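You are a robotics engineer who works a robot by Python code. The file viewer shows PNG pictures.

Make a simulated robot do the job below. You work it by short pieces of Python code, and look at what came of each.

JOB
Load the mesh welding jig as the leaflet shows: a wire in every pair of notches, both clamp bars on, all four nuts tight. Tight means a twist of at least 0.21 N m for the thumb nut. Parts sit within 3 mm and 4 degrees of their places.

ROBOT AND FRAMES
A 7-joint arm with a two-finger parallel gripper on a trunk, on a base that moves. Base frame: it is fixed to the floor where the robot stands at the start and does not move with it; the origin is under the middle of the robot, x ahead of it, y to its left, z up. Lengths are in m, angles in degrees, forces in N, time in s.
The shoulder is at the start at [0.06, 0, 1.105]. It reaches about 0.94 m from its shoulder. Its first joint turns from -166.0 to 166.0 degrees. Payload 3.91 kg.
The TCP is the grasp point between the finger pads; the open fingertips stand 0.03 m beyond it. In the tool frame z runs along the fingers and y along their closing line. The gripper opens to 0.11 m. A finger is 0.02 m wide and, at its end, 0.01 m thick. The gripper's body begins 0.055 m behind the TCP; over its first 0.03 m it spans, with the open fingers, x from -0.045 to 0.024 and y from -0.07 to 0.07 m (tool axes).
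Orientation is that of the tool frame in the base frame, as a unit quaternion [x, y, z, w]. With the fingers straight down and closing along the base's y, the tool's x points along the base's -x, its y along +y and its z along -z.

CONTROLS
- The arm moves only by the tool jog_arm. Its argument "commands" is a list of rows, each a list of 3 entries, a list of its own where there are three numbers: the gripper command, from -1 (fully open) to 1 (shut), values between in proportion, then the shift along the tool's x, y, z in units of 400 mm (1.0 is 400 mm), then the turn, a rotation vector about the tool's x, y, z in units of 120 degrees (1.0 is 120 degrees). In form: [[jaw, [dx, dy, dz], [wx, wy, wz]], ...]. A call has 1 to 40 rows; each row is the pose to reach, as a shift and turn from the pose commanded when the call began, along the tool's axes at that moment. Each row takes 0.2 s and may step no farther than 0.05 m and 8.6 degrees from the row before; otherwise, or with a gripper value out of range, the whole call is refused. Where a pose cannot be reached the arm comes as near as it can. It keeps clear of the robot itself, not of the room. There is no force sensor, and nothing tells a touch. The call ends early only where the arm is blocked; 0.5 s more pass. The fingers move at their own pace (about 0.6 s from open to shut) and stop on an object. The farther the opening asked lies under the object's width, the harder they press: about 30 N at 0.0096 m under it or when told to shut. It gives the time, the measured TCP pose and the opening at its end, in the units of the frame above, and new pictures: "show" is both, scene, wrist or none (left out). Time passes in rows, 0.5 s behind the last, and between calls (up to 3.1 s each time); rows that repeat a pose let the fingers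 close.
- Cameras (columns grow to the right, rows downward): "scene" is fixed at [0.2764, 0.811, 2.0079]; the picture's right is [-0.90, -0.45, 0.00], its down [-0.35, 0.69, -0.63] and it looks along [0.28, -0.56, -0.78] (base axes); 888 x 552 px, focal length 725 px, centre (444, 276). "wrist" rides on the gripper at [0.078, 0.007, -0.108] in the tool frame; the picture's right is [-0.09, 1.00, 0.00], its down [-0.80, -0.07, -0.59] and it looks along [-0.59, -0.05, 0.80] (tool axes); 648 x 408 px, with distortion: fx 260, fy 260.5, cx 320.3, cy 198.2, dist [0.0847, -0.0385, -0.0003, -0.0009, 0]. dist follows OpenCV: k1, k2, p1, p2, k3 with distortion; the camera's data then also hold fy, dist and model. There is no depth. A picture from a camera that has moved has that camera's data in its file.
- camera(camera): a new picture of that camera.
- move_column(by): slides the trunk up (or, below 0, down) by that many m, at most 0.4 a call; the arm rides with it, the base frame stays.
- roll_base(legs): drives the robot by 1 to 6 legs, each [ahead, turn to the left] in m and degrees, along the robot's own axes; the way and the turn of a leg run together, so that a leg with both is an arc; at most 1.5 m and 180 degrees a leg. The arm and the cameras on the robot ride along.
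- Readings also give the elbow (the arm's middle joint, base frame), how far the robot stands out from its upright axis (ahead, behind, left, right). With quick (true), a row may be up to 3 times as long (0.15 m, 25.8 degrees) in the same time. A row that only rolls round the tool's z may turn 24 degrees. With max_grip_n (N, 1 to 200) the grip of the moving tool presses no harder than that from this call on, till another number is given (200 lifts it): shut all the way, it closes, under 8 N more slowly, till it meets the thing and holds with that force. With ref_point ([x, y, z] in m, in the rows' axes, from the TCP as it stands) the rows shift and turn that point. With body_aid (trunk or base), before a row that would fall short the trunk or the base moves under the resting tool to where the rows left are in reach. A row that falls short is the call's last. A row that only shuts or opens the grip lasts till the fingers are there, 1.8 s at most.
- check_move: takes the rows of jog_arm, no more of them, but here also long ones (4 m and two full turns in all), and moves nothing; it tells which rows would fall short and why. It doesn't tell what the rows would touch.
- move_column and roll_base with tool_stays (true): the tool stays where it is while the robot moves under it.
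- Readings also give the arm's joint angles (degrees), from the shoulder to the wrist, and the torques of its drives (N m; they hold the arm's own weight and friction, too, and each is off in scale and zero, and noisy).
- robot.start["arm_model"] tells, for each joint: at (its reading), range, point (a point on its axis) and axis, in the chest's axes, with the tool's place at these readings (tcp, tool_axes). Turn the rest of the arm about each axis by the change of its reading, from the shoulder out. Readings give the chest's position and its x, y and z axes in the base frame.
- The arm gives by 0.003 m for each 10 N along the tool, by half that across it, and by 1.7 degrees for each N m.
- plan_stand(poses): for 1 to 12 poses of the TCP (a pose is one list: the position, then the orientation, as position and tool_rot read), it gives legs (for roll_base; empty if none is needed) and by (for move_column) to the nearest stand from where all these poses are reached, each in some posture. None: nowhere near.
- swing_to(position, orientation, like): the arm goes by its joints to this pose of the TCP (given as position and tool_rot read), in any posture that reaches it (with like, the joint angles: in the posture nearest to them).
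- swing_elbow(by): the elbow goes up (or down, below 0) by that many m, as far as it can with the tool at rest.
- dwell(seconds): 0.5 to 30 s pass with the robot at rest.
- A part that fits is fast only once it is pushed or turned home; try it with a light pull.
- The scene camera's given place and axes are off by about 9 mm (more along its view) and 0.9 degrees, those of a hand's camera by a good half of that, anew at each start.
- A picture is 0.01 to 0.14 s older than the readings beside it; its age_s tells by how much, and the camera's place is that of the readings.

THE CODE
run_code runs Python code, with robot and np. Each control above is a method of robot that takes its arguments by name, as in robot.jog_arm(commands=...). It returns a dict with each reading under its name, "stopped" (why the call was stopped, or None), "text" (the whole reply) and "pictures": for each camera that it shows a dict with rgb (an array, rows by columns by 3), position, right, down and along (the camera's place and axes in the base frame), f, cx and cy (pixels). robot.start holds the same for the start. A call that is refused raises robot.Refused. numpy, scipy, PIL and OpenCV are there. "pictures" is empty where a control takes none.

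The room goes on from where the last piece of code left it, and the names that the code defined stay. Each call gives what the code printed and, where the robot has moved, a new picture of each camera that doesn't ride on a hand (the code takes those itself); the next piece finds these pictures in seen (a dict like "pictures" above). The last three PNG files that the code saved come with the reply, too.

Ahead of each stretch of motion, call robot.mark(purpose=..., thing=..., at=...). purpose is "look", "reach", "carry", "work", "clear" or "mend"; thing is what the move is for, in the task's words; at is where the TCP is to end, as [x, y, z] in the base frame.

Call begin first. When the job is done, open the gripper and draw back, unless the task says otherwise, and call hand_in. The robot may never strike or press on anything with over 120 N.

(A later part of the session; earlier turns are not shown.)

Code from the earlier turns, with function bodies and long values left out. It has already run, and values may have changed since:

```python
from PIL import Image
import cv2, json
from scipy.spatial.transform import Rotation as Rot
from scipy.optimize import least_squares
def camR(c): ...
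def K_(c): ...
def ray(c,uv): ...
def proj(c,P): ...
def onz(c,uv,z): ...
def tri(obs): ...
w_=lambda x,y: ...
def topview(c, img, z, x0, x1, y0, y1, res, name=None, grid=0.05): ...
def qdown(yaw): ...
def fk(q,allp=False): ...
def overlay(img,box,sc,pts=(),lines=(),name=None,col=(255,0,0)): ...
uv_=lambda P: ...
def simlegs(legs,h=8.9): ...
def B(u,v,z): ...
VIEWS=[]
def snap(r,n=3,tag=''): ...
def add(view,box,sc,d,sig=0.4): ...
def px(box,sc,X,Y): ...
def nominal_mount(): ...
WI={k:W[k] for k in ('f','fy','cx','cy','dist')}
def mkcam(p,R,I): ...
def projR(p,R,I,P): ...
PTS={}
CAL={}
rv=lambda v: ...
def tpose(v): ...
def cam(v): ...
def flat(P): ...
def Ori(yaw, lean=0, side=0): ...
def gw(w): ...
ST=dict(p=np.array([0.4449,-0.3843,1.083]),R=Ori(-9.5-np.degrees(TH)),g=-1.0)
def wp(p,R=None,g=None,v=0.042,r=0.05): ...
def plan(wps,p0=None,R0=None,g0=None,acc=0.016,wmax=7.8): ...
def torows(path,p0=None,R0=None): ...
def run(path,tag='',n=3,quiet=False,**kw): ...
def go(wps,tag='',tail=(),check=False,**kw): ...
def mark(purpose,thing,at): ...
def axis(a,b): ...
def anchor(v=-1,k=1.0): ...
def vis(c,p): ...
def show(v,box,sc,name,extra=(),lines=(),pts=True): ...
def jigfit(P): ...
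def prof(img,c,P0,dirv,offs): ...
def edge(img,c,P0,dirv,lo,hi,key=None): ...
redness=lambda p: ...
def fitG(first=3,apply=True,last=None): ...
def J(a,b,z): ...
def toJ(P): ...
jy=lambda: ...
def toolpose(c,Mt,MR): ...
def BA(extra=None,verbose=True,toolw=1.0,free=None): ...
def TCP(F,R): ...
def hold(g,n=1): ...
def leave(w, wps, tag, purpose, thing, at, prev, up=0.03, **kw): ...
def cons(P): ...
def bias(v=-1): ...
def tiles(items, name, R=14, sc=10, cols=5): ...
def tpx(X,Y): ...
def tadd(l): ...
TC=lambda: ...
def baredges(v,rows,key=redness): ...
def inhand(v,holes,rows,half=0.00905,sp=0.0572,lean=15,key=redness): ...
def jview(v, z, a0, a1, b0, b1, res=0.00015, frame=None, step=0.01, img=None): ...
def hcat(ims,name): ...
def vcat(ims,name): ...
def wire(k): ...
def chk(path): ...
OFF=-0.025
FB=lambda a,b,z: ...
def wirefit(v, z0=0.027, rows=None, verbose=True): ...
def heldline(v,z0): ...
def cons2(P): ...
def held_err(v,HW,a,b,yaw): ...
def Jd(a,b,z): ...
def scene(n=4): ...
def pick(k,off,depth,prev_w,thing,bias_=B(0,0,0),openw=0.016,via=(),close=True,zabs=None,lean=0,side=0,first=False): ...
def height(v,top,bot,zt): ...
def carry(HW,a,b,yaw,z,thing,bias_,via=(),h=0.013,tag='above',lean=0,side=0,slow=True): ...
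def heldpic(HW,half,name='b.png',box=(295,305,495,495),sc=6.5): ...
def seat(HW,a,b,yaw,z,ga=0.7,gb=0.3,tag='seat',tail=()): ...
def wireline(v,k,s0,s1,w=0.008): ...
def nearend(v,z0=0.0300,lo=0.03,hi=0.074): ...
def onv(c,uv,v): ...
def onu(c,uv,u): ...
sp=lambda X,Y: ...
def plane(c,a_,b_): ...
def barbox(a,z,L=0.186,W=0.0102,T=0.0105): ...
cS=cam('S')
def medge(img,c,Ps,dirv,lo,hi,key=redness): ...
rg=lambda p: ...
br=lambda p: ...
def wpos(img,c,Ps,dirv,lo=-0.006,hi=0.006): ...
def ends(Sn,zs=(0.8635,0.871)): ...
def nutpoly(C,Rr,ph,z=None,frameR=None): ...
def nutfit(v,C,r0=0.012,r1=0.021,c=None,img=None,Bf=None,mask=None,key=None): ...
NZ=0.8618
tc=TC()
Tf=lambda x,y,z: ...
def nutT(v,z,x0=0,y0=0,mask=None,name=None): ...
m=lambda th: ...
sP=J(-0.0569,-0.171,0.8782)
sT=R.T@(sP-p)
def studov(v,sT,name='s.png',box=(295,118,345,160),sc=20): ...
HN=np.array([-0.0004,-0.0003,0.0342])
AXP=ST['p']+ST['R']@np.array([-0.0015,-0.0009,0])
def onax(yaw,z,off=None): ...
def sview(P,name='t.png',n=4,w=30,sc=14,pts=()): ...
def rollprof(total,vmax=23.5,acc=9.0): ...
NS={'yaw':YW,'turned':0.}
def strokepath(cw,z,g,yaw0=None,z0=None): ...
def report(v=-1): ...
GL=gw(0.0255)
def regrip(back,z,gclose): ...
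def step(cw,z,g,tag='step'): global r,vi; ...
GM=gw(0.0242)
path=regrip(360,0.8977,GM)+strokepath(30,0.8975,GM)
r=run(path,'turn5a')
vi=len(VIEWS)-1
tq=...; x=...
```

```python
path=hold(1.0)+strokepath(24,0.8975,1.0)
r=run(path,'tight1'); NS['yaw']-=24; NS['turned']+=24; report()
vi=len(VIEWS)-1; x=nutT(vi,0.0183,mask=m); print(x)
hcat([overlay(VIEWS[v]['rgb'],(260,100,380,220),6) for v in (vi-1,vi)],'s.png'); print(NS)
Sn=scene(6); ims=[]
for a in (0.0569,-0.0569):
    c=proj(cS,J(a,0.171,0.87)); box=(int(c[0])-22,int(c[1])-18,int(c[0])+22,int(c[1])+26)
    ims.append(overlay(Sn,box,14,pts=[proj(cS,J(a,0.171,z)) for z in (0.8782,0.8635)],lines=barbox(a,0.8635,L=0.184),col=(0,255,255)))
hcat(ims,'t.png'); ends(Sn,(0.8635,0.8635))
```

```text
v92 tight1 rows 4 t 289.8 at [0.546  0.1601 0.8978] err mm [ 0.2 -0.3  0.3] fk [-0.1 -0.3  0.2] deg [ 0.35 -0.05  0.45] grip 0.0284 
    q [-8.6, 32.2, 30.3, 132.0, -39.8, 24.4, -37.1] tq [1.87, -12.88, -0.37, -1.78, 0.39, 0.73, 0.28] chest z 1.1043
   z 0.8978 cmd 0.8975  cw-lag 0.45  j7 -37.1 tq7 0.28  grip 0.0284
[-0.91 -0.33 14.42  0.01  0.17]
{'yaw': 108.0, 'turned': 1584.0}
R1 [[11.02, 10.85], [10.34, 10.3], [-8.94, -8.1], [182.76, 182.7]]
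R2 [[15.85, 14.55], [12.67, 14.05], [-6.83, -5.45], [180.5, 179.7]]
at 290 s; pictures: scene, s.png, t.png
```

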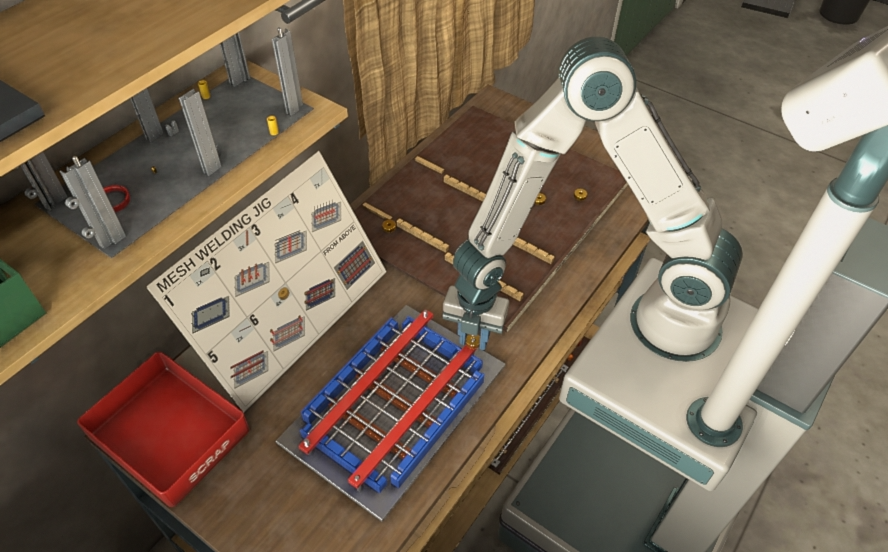

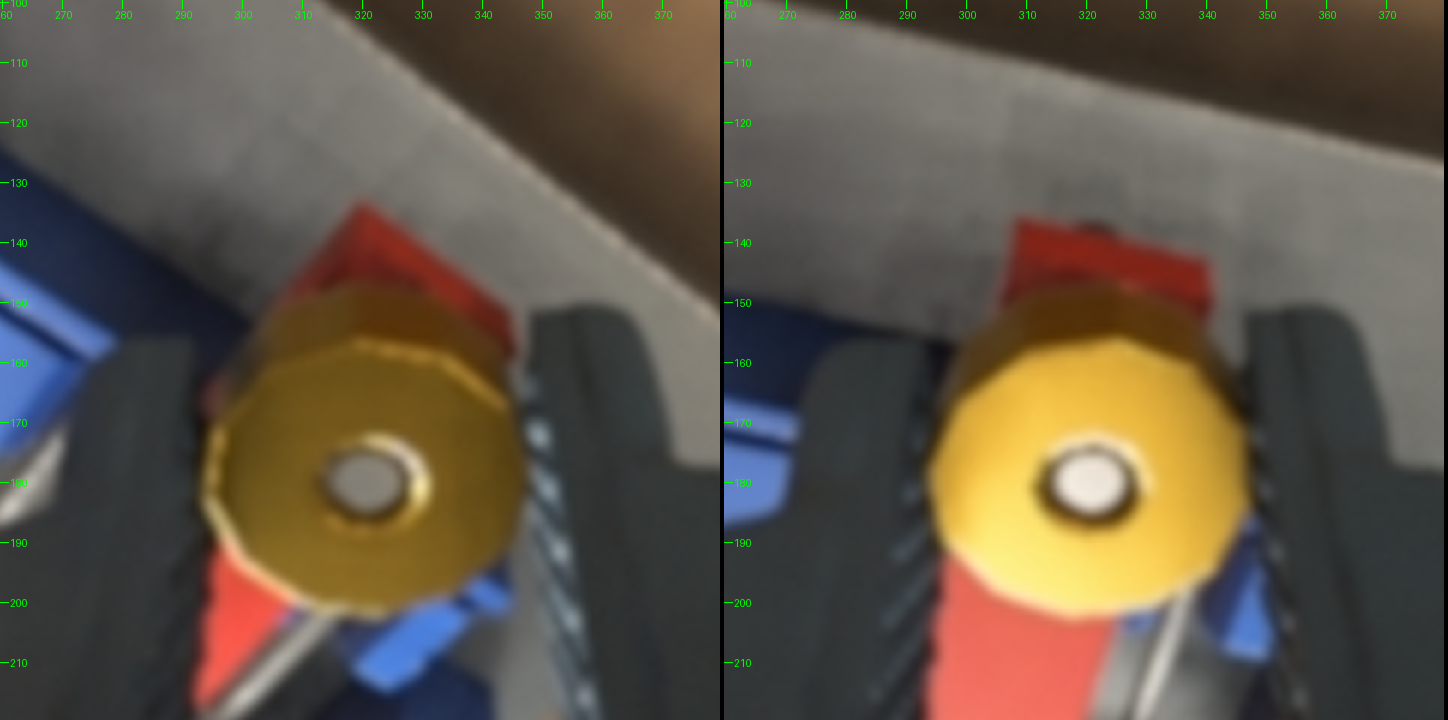

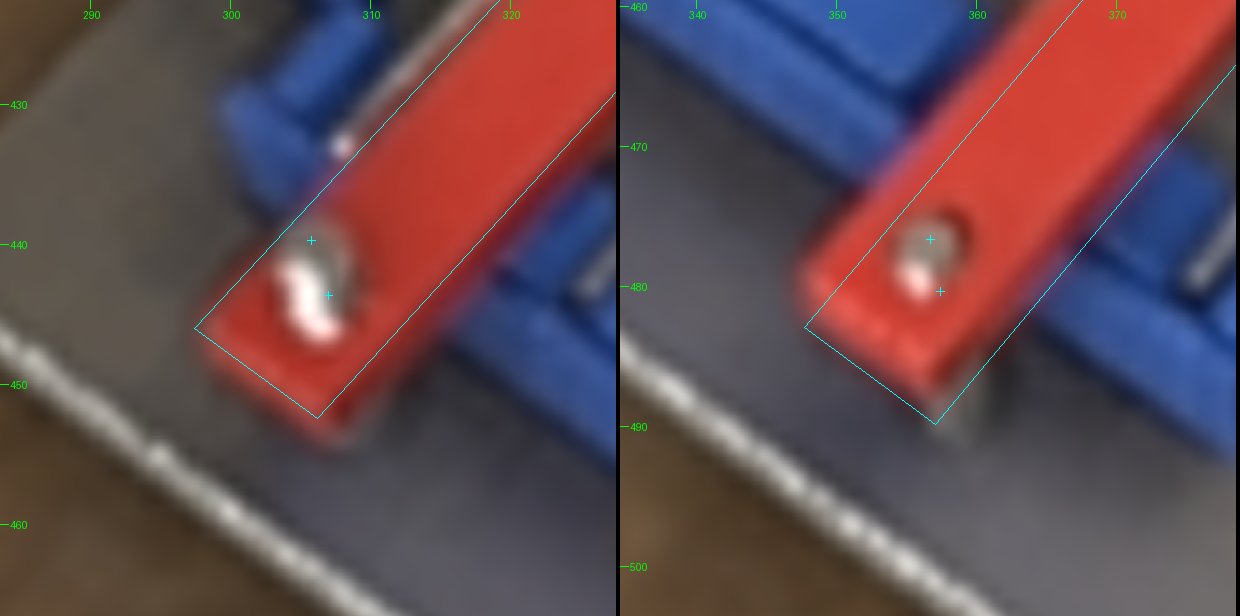

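```python
hcat([Image.fromarray(VIEWS[v]['rgb'][:290]).resize((972,435),Image.LANCZOS) for v in (79,92)],'s.png')
a=[jview(v,0.853,-0.09,-0.025,-0.205,-0.14,res=0.0001,step=0.005) for v in (79,92)]
hcat(a,'t.png')
for b in np.arange(-0.13,0.17,0.02):
    print(round(b,2),[round(1e3*x,2) for x in medge(Sn,cS,[J(-0.0569,bb,0.8635) for bb in np.arange(b-0.008,b+0.008,0.001)],Jd(1,0,0),0.005,0.0185,rg)],[round(1e3*x,2) for x in medge(Sn,cS,[J(0.0569,bb,0.8635) for bb in np.arange(b-0.008,b+0.008,0.001)],Jd(1,0,0),0.005,0.0185,rg)])
overlay(Sn,(340,300,520,510),5,name='u.png')
```

```text
-0.13 [np.float64(11.7), np.float64(11.05)] [np.float64(11.01), np.float64(10.15)]
-0.11 [np.float64(11.44), np.float64(11.35)] [np.float64(10.61), np.float64(10.35)]
-0.09 [np.float64(11.55), np.float64(11.4)] [np.float64(10.4), np.float64(10.05)]
-0.07 [np.float64(11.25), np.float64(11.35)] [np.float64(10.09), np.float64(10.1)]
-0.05 [np.float64(11.17), np.float64(11.55)] [np.float64(10.22), np.float64(10.1)]
-0.03 [np.float64(11.97), np.float64(11.95)] [np.float64(10.52), np.float64(10.25)]
-0.01 [np.float64(11.77), np.float64(11.7)] [np.float64(10.59), np.float64(10.2)]
0.01 [np.float64(11.45), np.float64(12.0)] [np.float64(9.75), np.float64(10.1)]
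0.03 [np.float64(12.12), np.float64(12.15)] [np.float64(10.4), np.float64(10.1)]
0.05 [np.float64(12.74), np.float64(12.7)] [np.float64(10.49), np.float64(10.2)]
0.07 [np.float64(12.86), np.float64(12.95)] [np.float64(10.51), np.float64(10.4)]
0.09 [np.float64(13.01), np.float64(13.3)] [np.float64(10.1), np.float64(10.3)]
0.11 [np.float64(13.82), np.float64(13.95)] [np.float64(10.58), np.float64(10.25)]
0.13 [np.float64(14.18), np.float64(14.4)] [np.float64(10.66), np.float64(10.35)]
0.15 [np.float64(14.95), np.float64(15.25)] [np.float64(11.26), np.float64(10.4)]
0.17 [np.float64(20.68), np.float64(15.15)] [np.float64(11.66), np.float64(10.95)]
at 290 s; pictures: s.png, t.png, u.png
```

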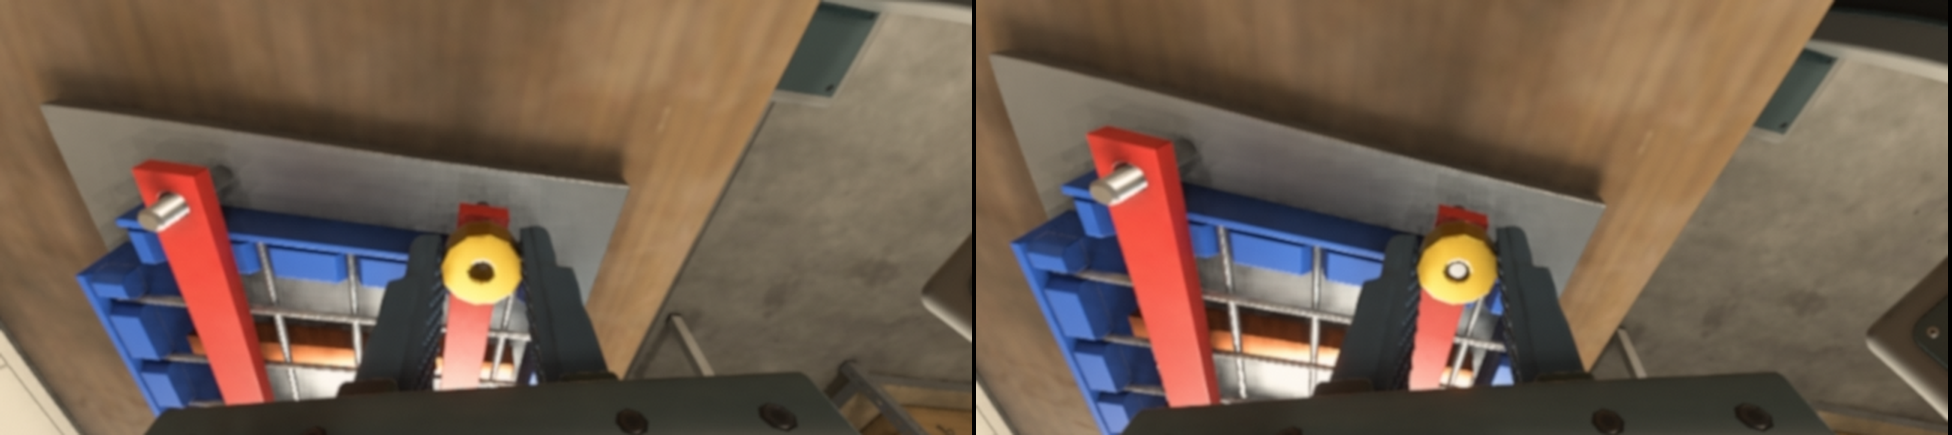

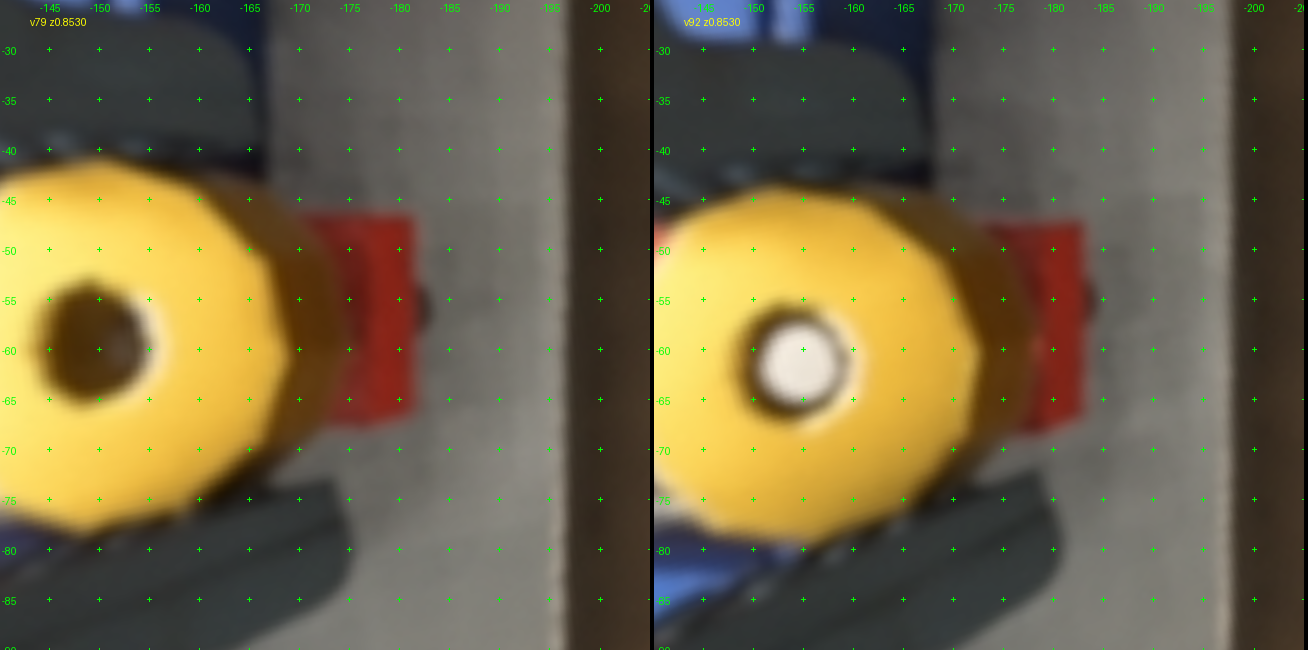

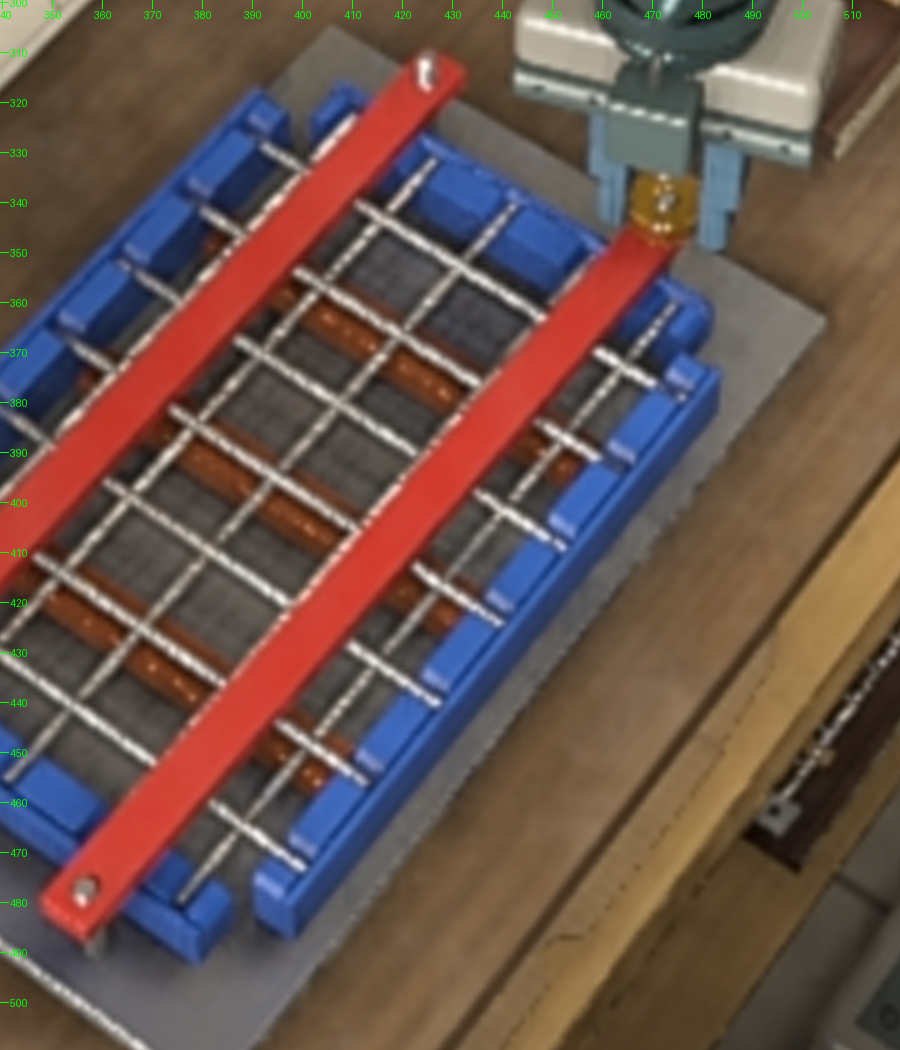

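```python
def leftend(a=-0.0569,b=1,n=6):
    Sn=scene(n); z=0.8635
    far=medge(Sn,cS,[J(a,bb*b,z) for bb in np.arange(0.118,0.135,0.001)],Jd(1,0,0),0.005,0.0185,rg)[1]
    end=medge(Sn,cS,[J(a+x,0,z-0.0105) for x in np.arange(-0.003,0.0081,0.001)],Jd(0,1,0),0.174,0.190,rg)
    print('far edge %.2f end %.2f %.2f -> lift ~%.1f mm'%(far*1e3,end[0]*1e3,end[1]*1e3,(183.1-(end[0]+end[1])*500)/0.3)); return Sn
leftend()
mark('mend','first thumb nut',[AXP[0],AXP[1],0.898])
tq,x=step(-60,0.8977,1.0)
Sn=leftend()
```

```text
far edge 14.25 end 179.79 179.70 -> lift ~11.2 mm
v93 turned 1524 [-0.01 -1.12 14.27  2.08  0.32]   z 0.8985 cmd 0.8977  cw-lag -0.21  j7 -83.8 tq7 -0.26  grip 0.0284
far edge 12.10 end 181.95 181.65 -> lift ~4.3 mm
at 291 s; pictures: scene
```

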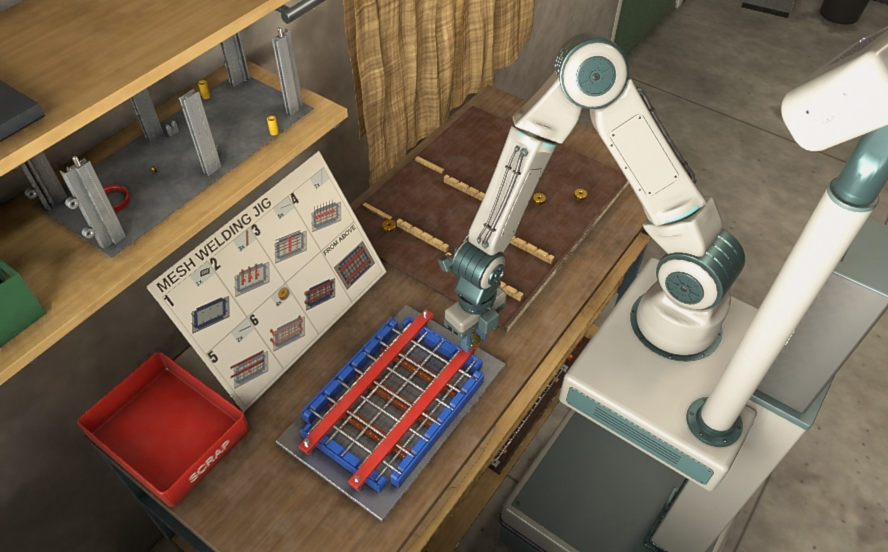

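```python
tq,x=step(-30,0.8978,1.0)
Sn=leftend(); leftend(0.0569)
print(NS)
NUT={'snr':dict(ax=AXP.copy(),yaw=NS['yaw'],left=90)}
```

```text
v94 turned 1494 [ 0.08 -0.41 14.2  -1.87  0.29]   z 0.8983 cmd 0.8978  cw-lag -0.46  j7 -108.3 tq7 -0.19  grip 0.0284
far edge 11.25 end 183.50 182.55 -> lift ~0.2 mm
far edge 10.30 end 184.73 182.80 -> lift ~-2.2 mm
{'yaw': 198.0, 'turned': 1494.0}
at 292 s; pictures: scene
```

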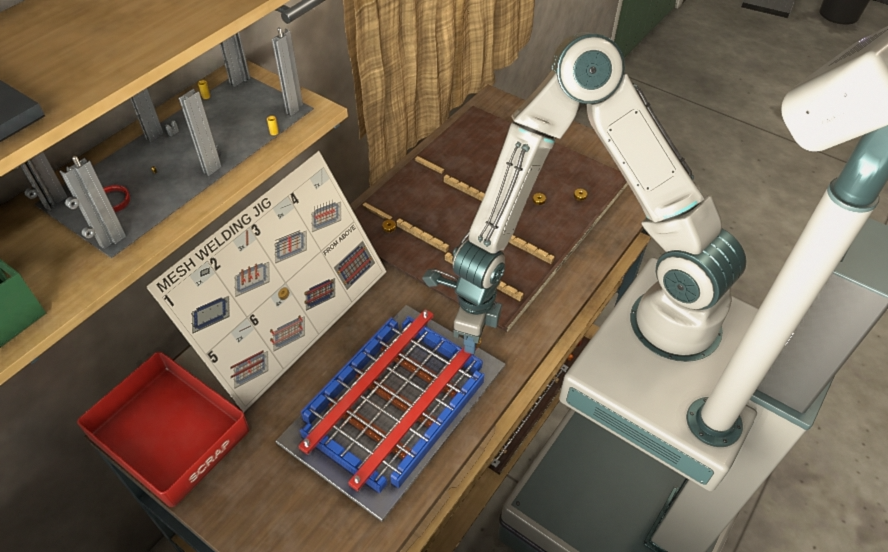

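```python
def tonut(gp,yaw,thing,hz=0.085,via=()):
    global r,vi
    p0=ST['p'].copy(); Rg=Ori(yaw)
    pre=[(p0,ST['R'],gw(0.044))]
    wps=[wp(p0+[0,0,0.018],g=gw(0.044),v=0.016,r=0.006),wp(p0+B(0.003,-0.02,0.058),g=gw(0.046),r=0.04)]+list(via)+[wp(gp+B(-0.003,0.025,hz),Rg,r=0.06),wp(gp+[0,0,0.022],Rg,r=0.01),wp(gp,Rg,v=0.012)]
    path=pre+plan(wps,g0=gw(0.044))
    if not chk(path): return
    mark('reach',thing,gp)
    r=run(path,'atNut'); vi=len(VIEWS)-1
    z=tpose(vi)[0][2]-0.8427-0.0005
    print('z',z,nutT(vi,z,name='s.png'))
gB=PTS['nB']+B(-0.0015,0.0019,0); gB[2]=NZ
tonut(gB,165,'second thumb nut')
```

```text
v95 atNut rows 20 t 296.7 at [ 0.656  -0.279   0.8612] err mm [-0.4 -1.4 -0.6] fk [-1.1 -1.4  0.3] deg [ 0.2  -0.    0.16] grip 0.0464 
    q [61.5, 51.7, 42.8, 111.3, -55.1, 40.3, -149.8] tq [0.17, -17.83, 4.04, -3.53, -0.19, 0.0, -0.09] chest z 1.106
z 0.01797902961879 [ 1.85 -0.31 14.35  0.29  0.11]
at 297 s; pictures: scene, s.png
```

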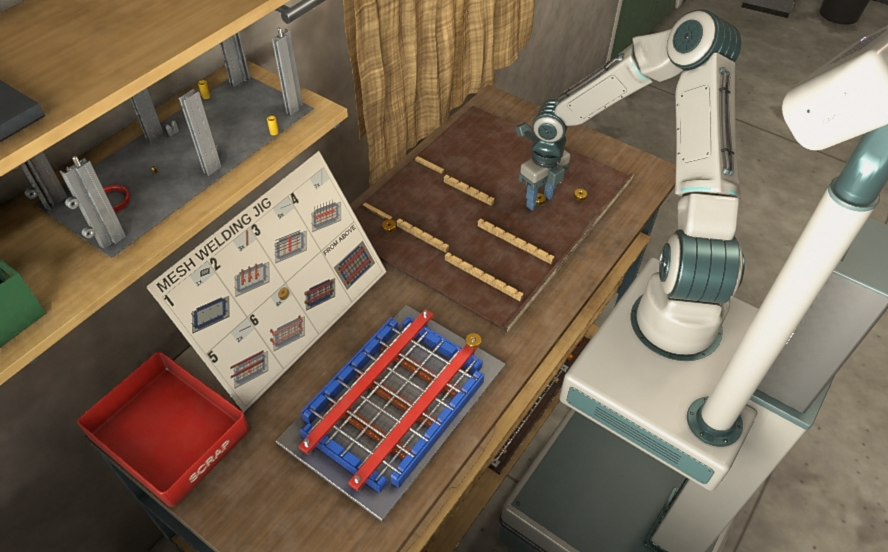

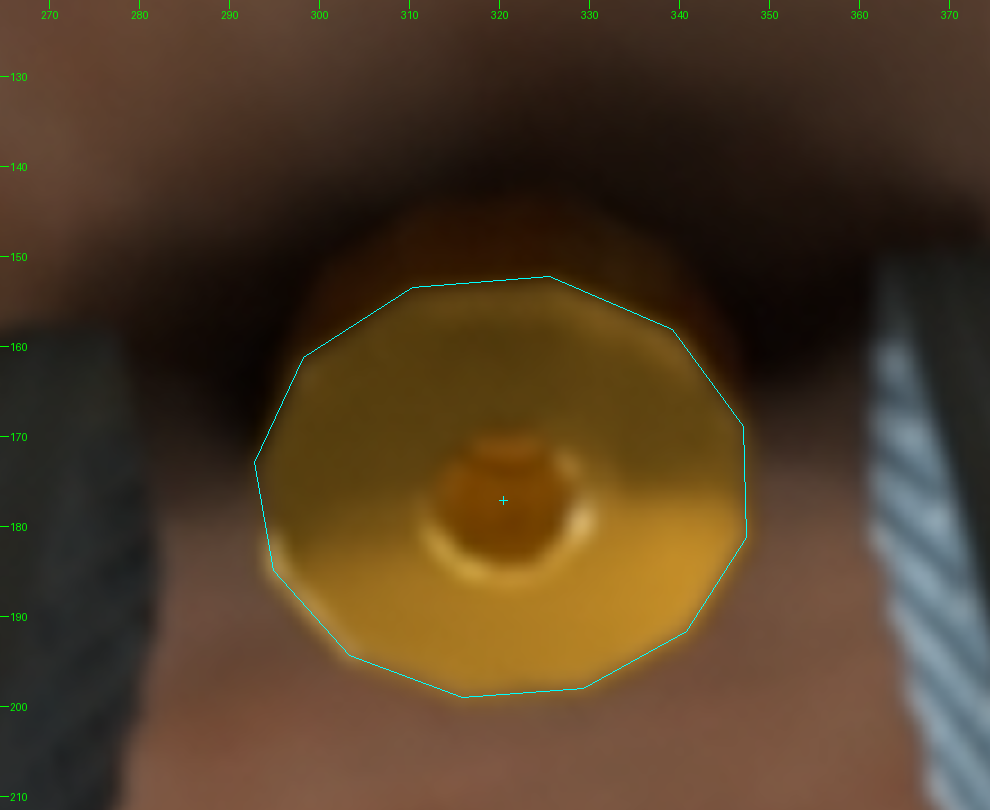

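```python
def closenut(dx,dy,thing):
    global r,vi
    p1=ST['p']+ST['R']@np.array([dx,dy,0]); mark('reach',thing,p1)
    r=run([(p1,ST['R'],gw(0.038)),(p1,ST['R'],1.0)],'closeNut'); vi=len(VIEWS)-1
    z=tpose(vi)[0][2]-0.8427-0.0005
    print('z',z,nutT(vi,z,mask=m,name='s.png'))
closenut(0.0018,0.0,'second thumb nut')
```

```text
v96 closeNut rows 2 t 297.7 at [ 0.6577 -0.2795  0.8627] err mm [-0.5 -1.5  0.9] fk [-1.4 -1.2  1.5] deg [ 0.15 -0.04  0.1 ] grip 0.028 
    q [61.4, 51.7, 42.9, 111.0, -54.9, 40.6, -149.9] tq [0.38, -17.05, 4.35, -3.61, -0.14, 0.12, -0.12] chest z 1.1059
z 0.019481298685071924 [ 1.12 -0.61 14.39  1.63  0.16]
at 298 s; pictures: scene, s.png
```

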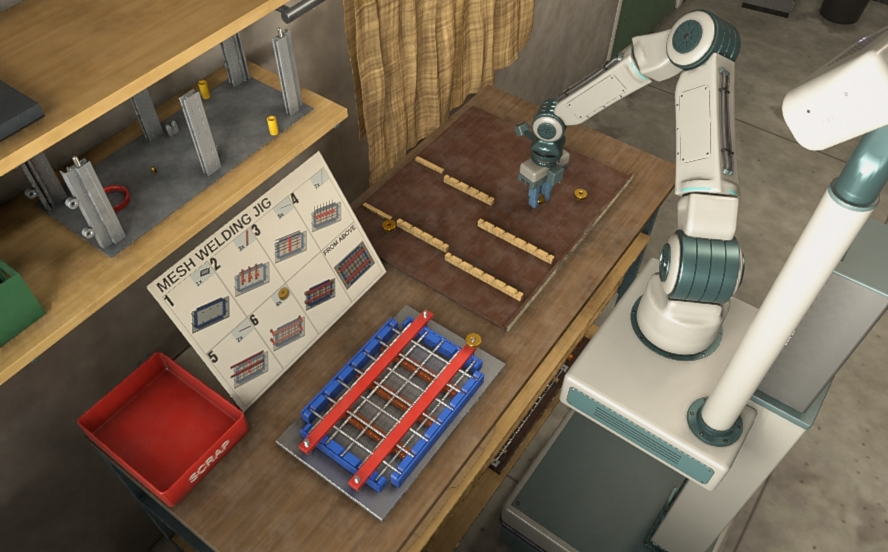

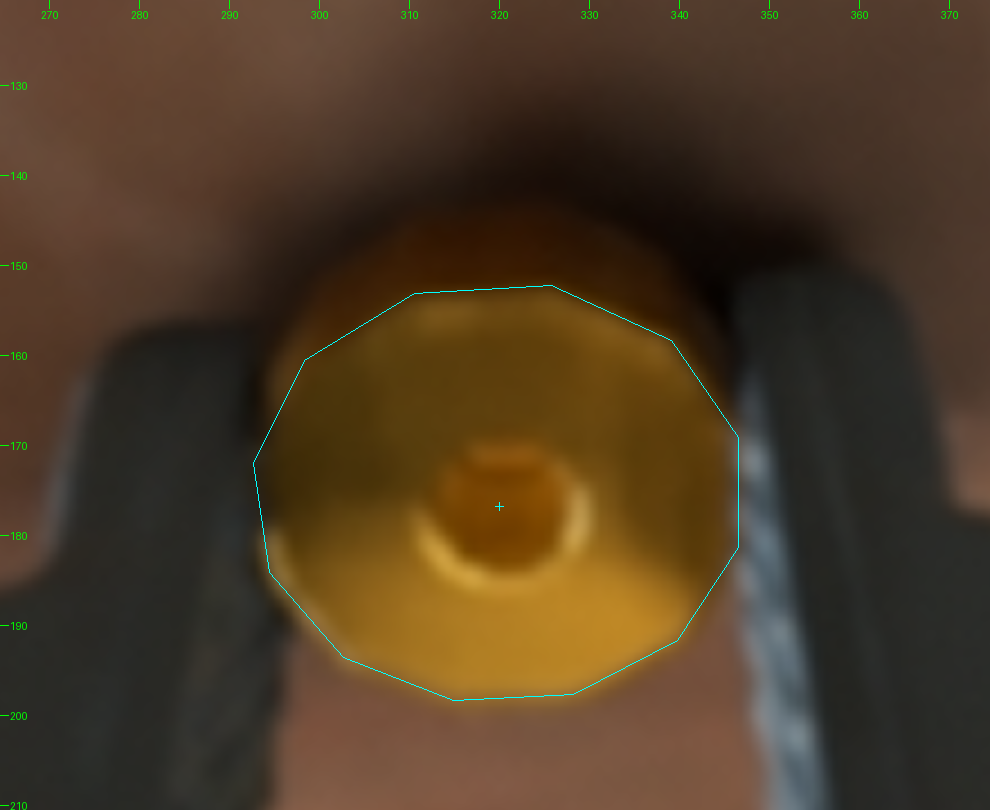

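```python
hcat([Image.fromarray(VIEWS[v]['rgb'][:290]).resize((972,435),Image.LANCZOS) for v in (95,96)],'s.png')
def relmove(v0,v1,zpl=0.835,maskf=None):
    g0=cv2.cvtColor(VIEWS[v0]['rgb'],cv2.COLOR_RGB2GRAY); g1=cv2.cvtColor(VIEWS[v1]['rgb'],cv2.COLOR_RGB2GRAY)
    mk=np.zeros_like(g0); mk[8:235,8:640]=255; mk[130:,190:450]=0
    pts=cv2.goodFeaturesToTrack(g0,80,0.03,7,mask=mk); p1,st,er=cv2.calcOpticalFlowPyrLK(g0,g1,pts,None,winSize=(15,15))
    a=pts[st[:,0]==1,0]; b=p1[st[:,0]==1,0]; c0=cam(v0); P=onz(c0,a.astype(float),zpl); p,R=tpose(v0)
    def res(x):
        R1=R@Rot.from_rotvec(x[3:]*1e-3).as_matrix(); p1_=p+R@x[:3]*1e-3
        return np.r_[(proj(mkcam(p1_+R1@CAL['mt'],R1@CAL['mR'],WI),P)-b).ravel()/0.15,x[3:]/2]
    s=least_squares(res,np.zeros(6),loss='cauchy'); return len(a),np.round(s.x,2),np.median(np.abs(s.fun))
print(relmove(95,96)); print(relmove(73,74))
```

```text
(32, array([ 1.5 , -0.36, -0.96, -1.25,  0.66,  0.74]), np.float64(0.623320493090183))
(42, array([-2.17, -0.61,  0.54, -0.85, -0.23, -0.2 ]), np.float64(0.6877077378499052))
at 298 s; pictures: s.png
```

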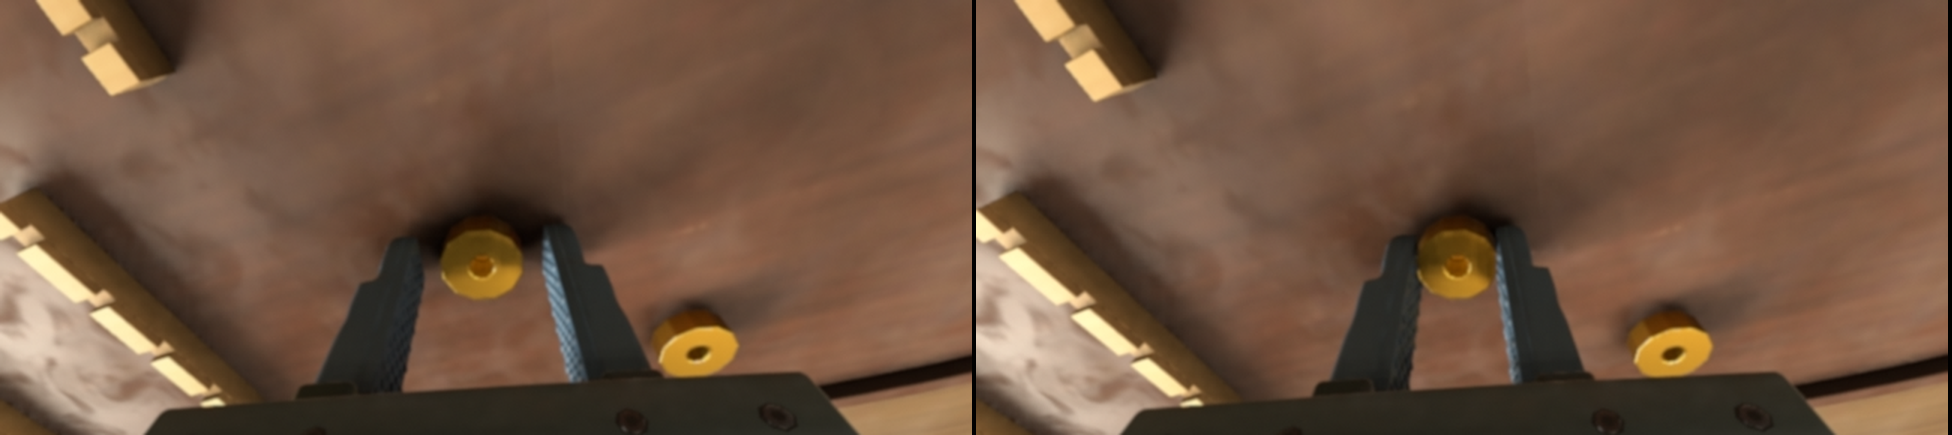

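```python
def tostud(a,b,yaw,thing,via=None,lift=B(0,0.01,0.085)):
    global r,vi,sP,sT
    g=ST['p'].copy(); Rn=Ori(yaw); sP=J(a,b,0.8785)
    t=sP+[0,0,0.033]-Rn@HN
    wps=[wp(g+[0,0,0.012],v=0.010,r=0.005),wp(g+lift,r=0.05)]+(via or [])+[wp(t+[0,0,0.022]+B(0.002,-0.02,0),Rn,r=0.04),wp(t,Rn,v=0.014)]
    path=plan(wps)
    if not chk(path): return
    mark('carry',thing,t-[0,0,0.044])
    r=run(path,'overStud'); print([l for l in r['text'].split('\n') if 'allow' in l])
    vi=len(VIEWS)-1; p,R=tpose(vi); sT=R.T@(sP-p); print('stud by readings',sT); NS.update(yaw=yaw,turned=0)
    print(nutT(vi,HN[2]-0.0163,mask=m))
    studov(vi,sT,box=(290,112,350,165),sc=18)
HN=np.array([0.0008,-0.0004,0.0361])
tostud(-0.0569,0.171,252.,'second thumb nut',via=[wp(B(0.585,0.15,0.99),Ori(212),r=0.15)])
```

```text
v97 overStud rows 27 t 303.5 at [0.5496 0.5023 0.9484] err mm [0.8 0.3 0.8] fk [0.1 0.7 2.1] deg [ 0.04 -0.04 -0.23] grip 0.028 
    q [-31.8, 65.4, 59.6, 73.1, -55.9, 71.3, -160.1] tq [0.71, -21.83, 5.82, -4.18, -0.27, -0.02, -0.14] chest z 1.1056
["joints allow a turn about the tool's z of: [360.0, -10.0]"]
stud by readings [ 0.0002 -0.0011  0.0699]
[ 0.78 -0.99 14.55 -0.8   0.25]
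at 304 s; pictures: scene, s.png
```

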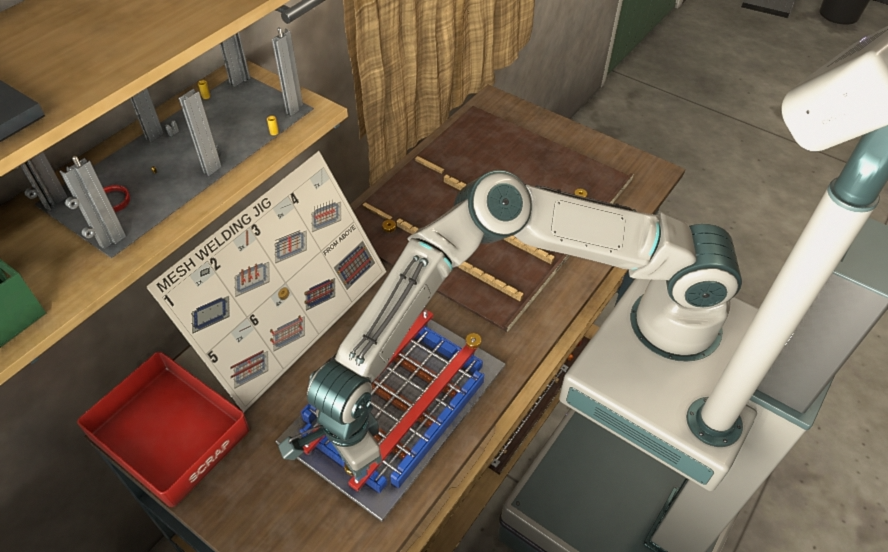

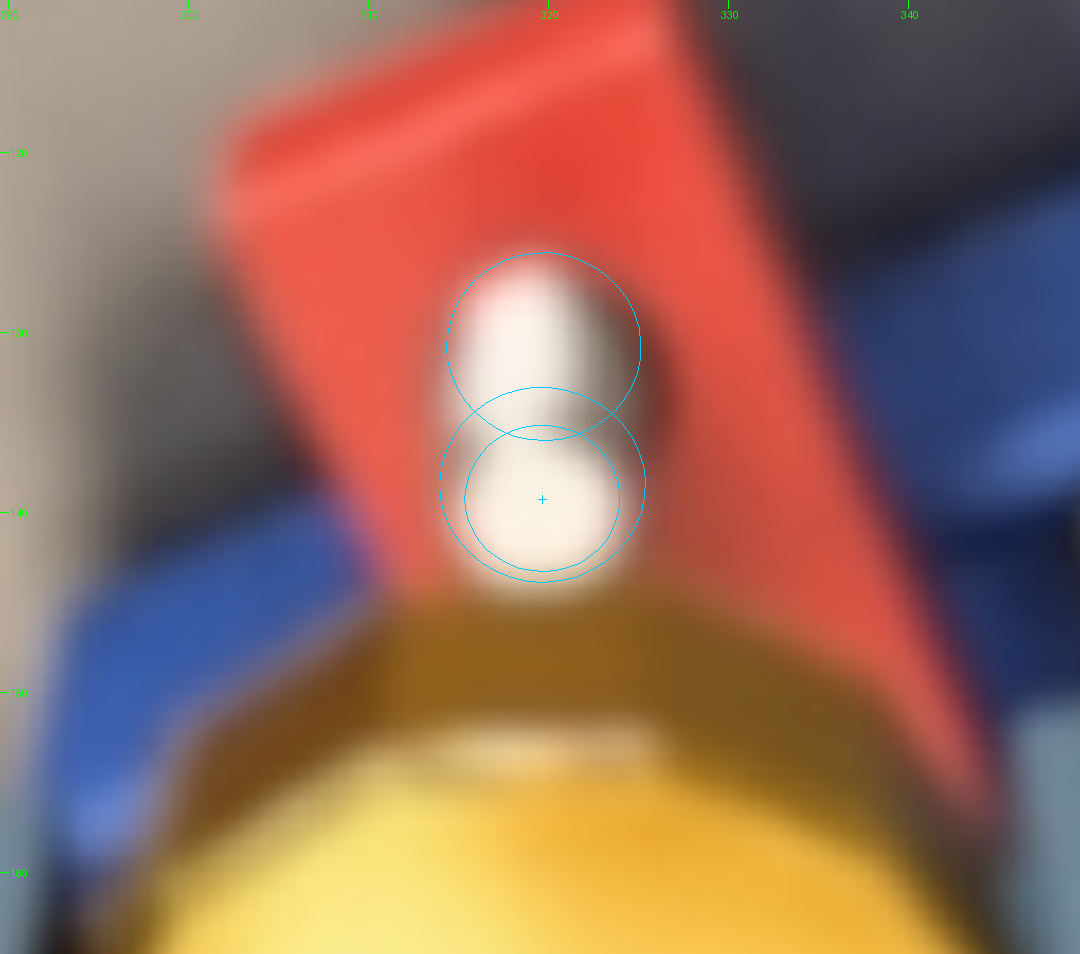

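```python
AX0=np.array([-0.0003,-0.00035,0])   # roll axis as the wrist camera sees it
def lower(stud_px,z,thing):
    global AXP,r,vi,OFF
    s=onz(tc,stud_px,sT[2]); AXP=ST['p']+ST['R']@(np.array([s[0],s[1],0])-AX0); OFF=HN-AX0
    print('stud',s,'axis',toJ(AXP),'off',OFF)
    pa,Ra=onax(NS['yaw'],z+0.017,OFF); pb,_=onax(NS['yaw'],z,OFF)
    mark('carry',thing,pb)
    r=go([wp(pa,Ra,v=0.014,r=0.002),wp(pb,Ra,v=0.0045)],'onStud'); vi=len(VIEWS)-1; report()
    print(nutT(vi,HN[2]-0.0163,mask=m))
    hcat([overlay(VIEWS[v]['rgb'],(260,100,380,220),6) for v in (78,vi)],'s.png')
HN=np.array([0.0008,-0.0005,0.0361])
lower([319.6,139.9],0.9017,'second thumb nut')
```

```text
stud [-0.0003 -0.0012  0.0699] axis [-0.0576  0.1704  0.9476] off [ 0.0011 -0.0002  0.0361]
v98 onStud rows 7 t 305.2 at [0.5476 0.5019 0.9041] err mm [-0.2  0.8  2.4] fk [-0.1 -0.   2.8] deg [ 0.04  0.09 -0.24] grip 0.028 
    q [-32.4, 68.5, 57.1, 74.1, -57.8, 67.3, -159.0] tq [-0.11, -20.69, 5.43, -4.43, -0.36, -0.08, -0.14] chest z 1.1057
   z 0.9041 cmd 0.9017  cw-lag -0.24  j7 -159.0 tq7 -0.14  grip 0.0280
[ 0.54 -0.44 14.14  0.77  0.14]
at 305 s; pictures: scene, s.png
```

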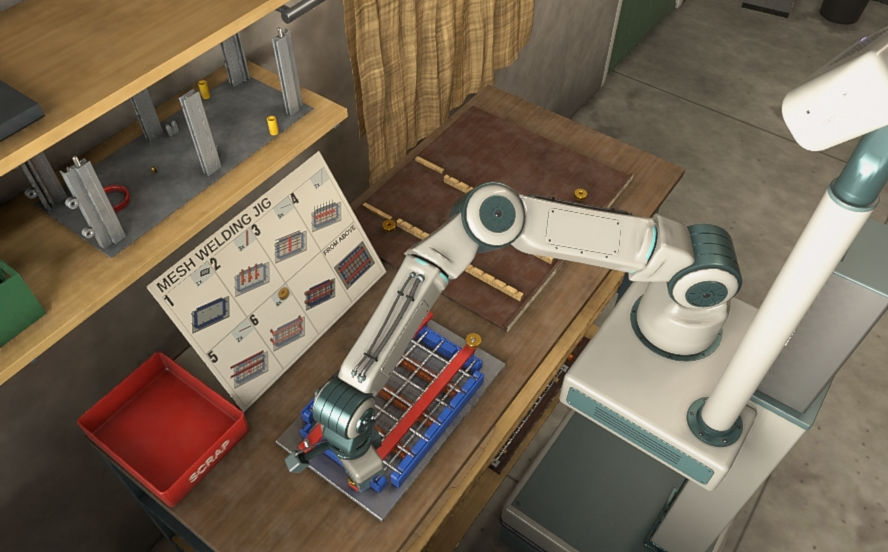

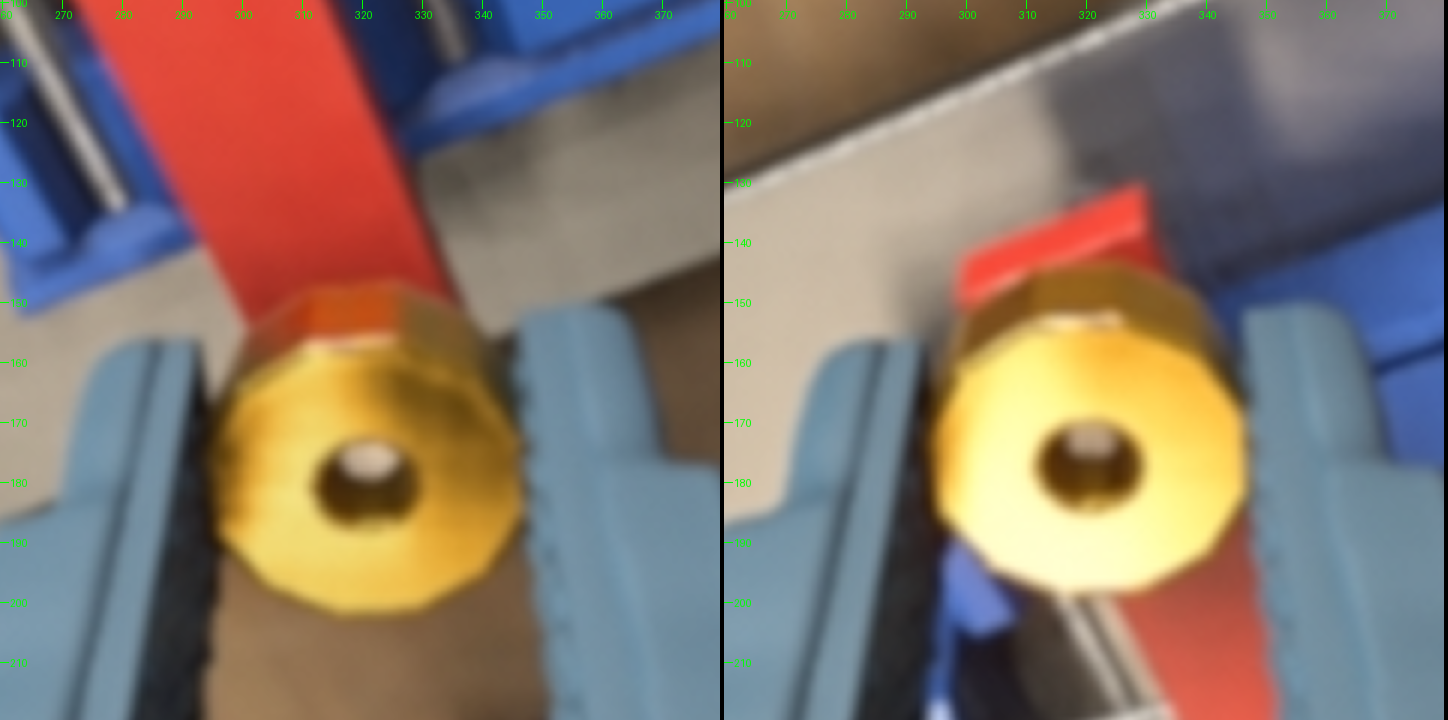

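```python
for A in (360,390,420,450):
    print(A,robot.check_move(commands=torows(strokepath(A,0.9007,1.0)))['text'][:300])
```

```text
360 would fall short: row 10, 11, 12, 13, 14, 15, 16 (row 10: joint 7 at its end (1 is at the shoulder); short by 0.001 m and 138.0 degrees; another posture of the arm reaches the last pose; with body_aid the robot looks for a place from which the rows are in reach)
390 would fall short: row 9, 10, 11, 12, 13, 14, 15, 16 (row 9: joint 7 at its end (1 is at the shoulder); short by 0.0 m and 157.0 degrees; another posture of the arm reaches the last pose; with body_aid the robot looks for a place from which the rows are in reach)
420 would fall short: row 9, 10, 11, 12, 13, 14, 15, 16 (row 9: joint 7 at its end (1 is at the shoulder); short by 0.0 m and 153.0 degrees; another posture of the arm reaches the last pose; with body_aid the robot looks for a place from which the rows are in reach)
450 would fall short: row 9, 10, 11, 12, 13, 14, 15, 16 (row 9: joint 7 at its end (1 is at the shoulder); short by 0.0 m and 160.0 degrees; another posture of the arm reaches the last pose; with body_aid the robot looks for a place from which the rows are in reach)
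at 305 s; pictures: scene
```

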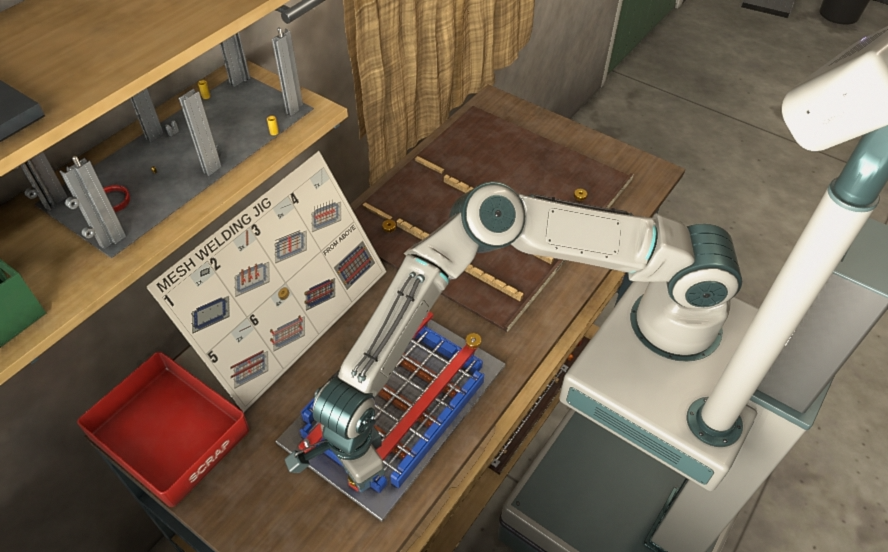

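```python
def unwrap(rows):
    out=[];prev=0.
    for g,d,w in rows:
        wz=w[2]*120; wz+=360*round((prev-wz)/360); prev=wz
        out.append([g,d,[0.,0.,wz/120]])
    return out
for A in (330,360,390,420):
    print(A,robot.check_move(commands=unwrap(torows(strokepath(A,0.9007,1.0))))['text'][:200])
```

```text
330 every row is in reach
360 every row is in reach
390 every row is in reach
Traceback (most recent call last):
  File "code124", line 9, in <module>
    print(A,robot.check_move(commands=unwrap(torows(strokepath(A,0.9007,1.0))))['text'][:200])
            ~~~~~~~~~~~~~~~~^^^^^^^^^^^^^^^^^^^^^^^^^^^^^^^^^^^^^^^^^^^^^^^^^^^
Refused: 3.433962264150944 is not a number from -3.33333 to 3.33333
at 305 s; pictures: scene
```

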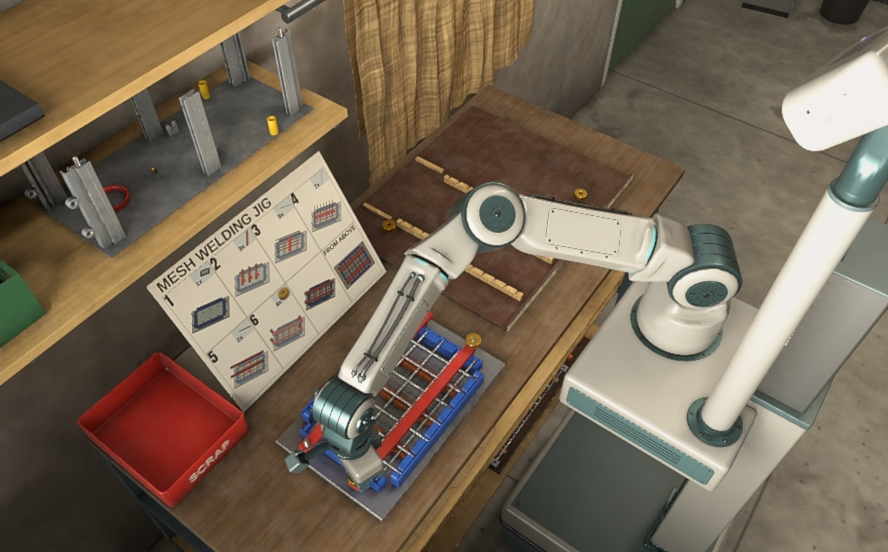

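```python
def firststroke(A,z,thing):
    global r,vi
    mark('work',thing,[AXP[0],AXP[1],0.898])
    angs=rollprof(A,acc=8.0); dz=(ST['p'][2]-z)/0.4
    rows=[[1.0,[0.,0.,float(dz)],[0.,0.,float(a/120)]] for a in angs]
    pe,Re=onax(NS['yaw']-A,z,OFF)
    try:
        r=robot.jog_arm(commands=rows,ref_point=[float(OFF[0]),float(OFF[1]),0.0])
        ST.update(p=pe,R=Re,g=1.0,r=r); c=snap(r,3,'turn1'); c['cmd']=(pe.copy(),Re.copy()); c['tq']=np.array(r['joint torques'])
        print('ref_point ok',r['stopped'],r['joint angles'],r['joint torques'],np.round(uv_(tpose(len(VIEWS)-1)[0]-pe)*1e3,1))
    except robot.Refused as e:
        print('refused',e)
        r=run([onax(NS['yaw']-a,z,OFF)+(1.0,) for a in angs],'turn1',quick=True)
    NS['yaw']-=A; NS['turned']+=A; vi=len(VIEWS)-1; report(); print(nutT(vi,HN[2]-0.0163,mask=m))
    hcat([overlay(VIEWS[v]['rgb'],(260,100,380,220),6) for v in (vi-1,vi)],'s.png')
firststroke(390,0.9008,'second thumb nut')
```

```text
ref_point ok None [-85.4, 62.5, -44.1, 74.4, 45.4, 60.5, 172.4] [1.21, -20.21, -7.3, -3.55, -0.66, 0.62, -0.06] [0.2 0.7 2.5]
   z 0.9033 cmd 0.9008  cw-lag -0.01  j7 172.4 tq7 -0.06  grip 0.0280
[ 1.12 -0.51 14.57  0.56  0.21]
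at 309 s; pictures: scene, s.png
```

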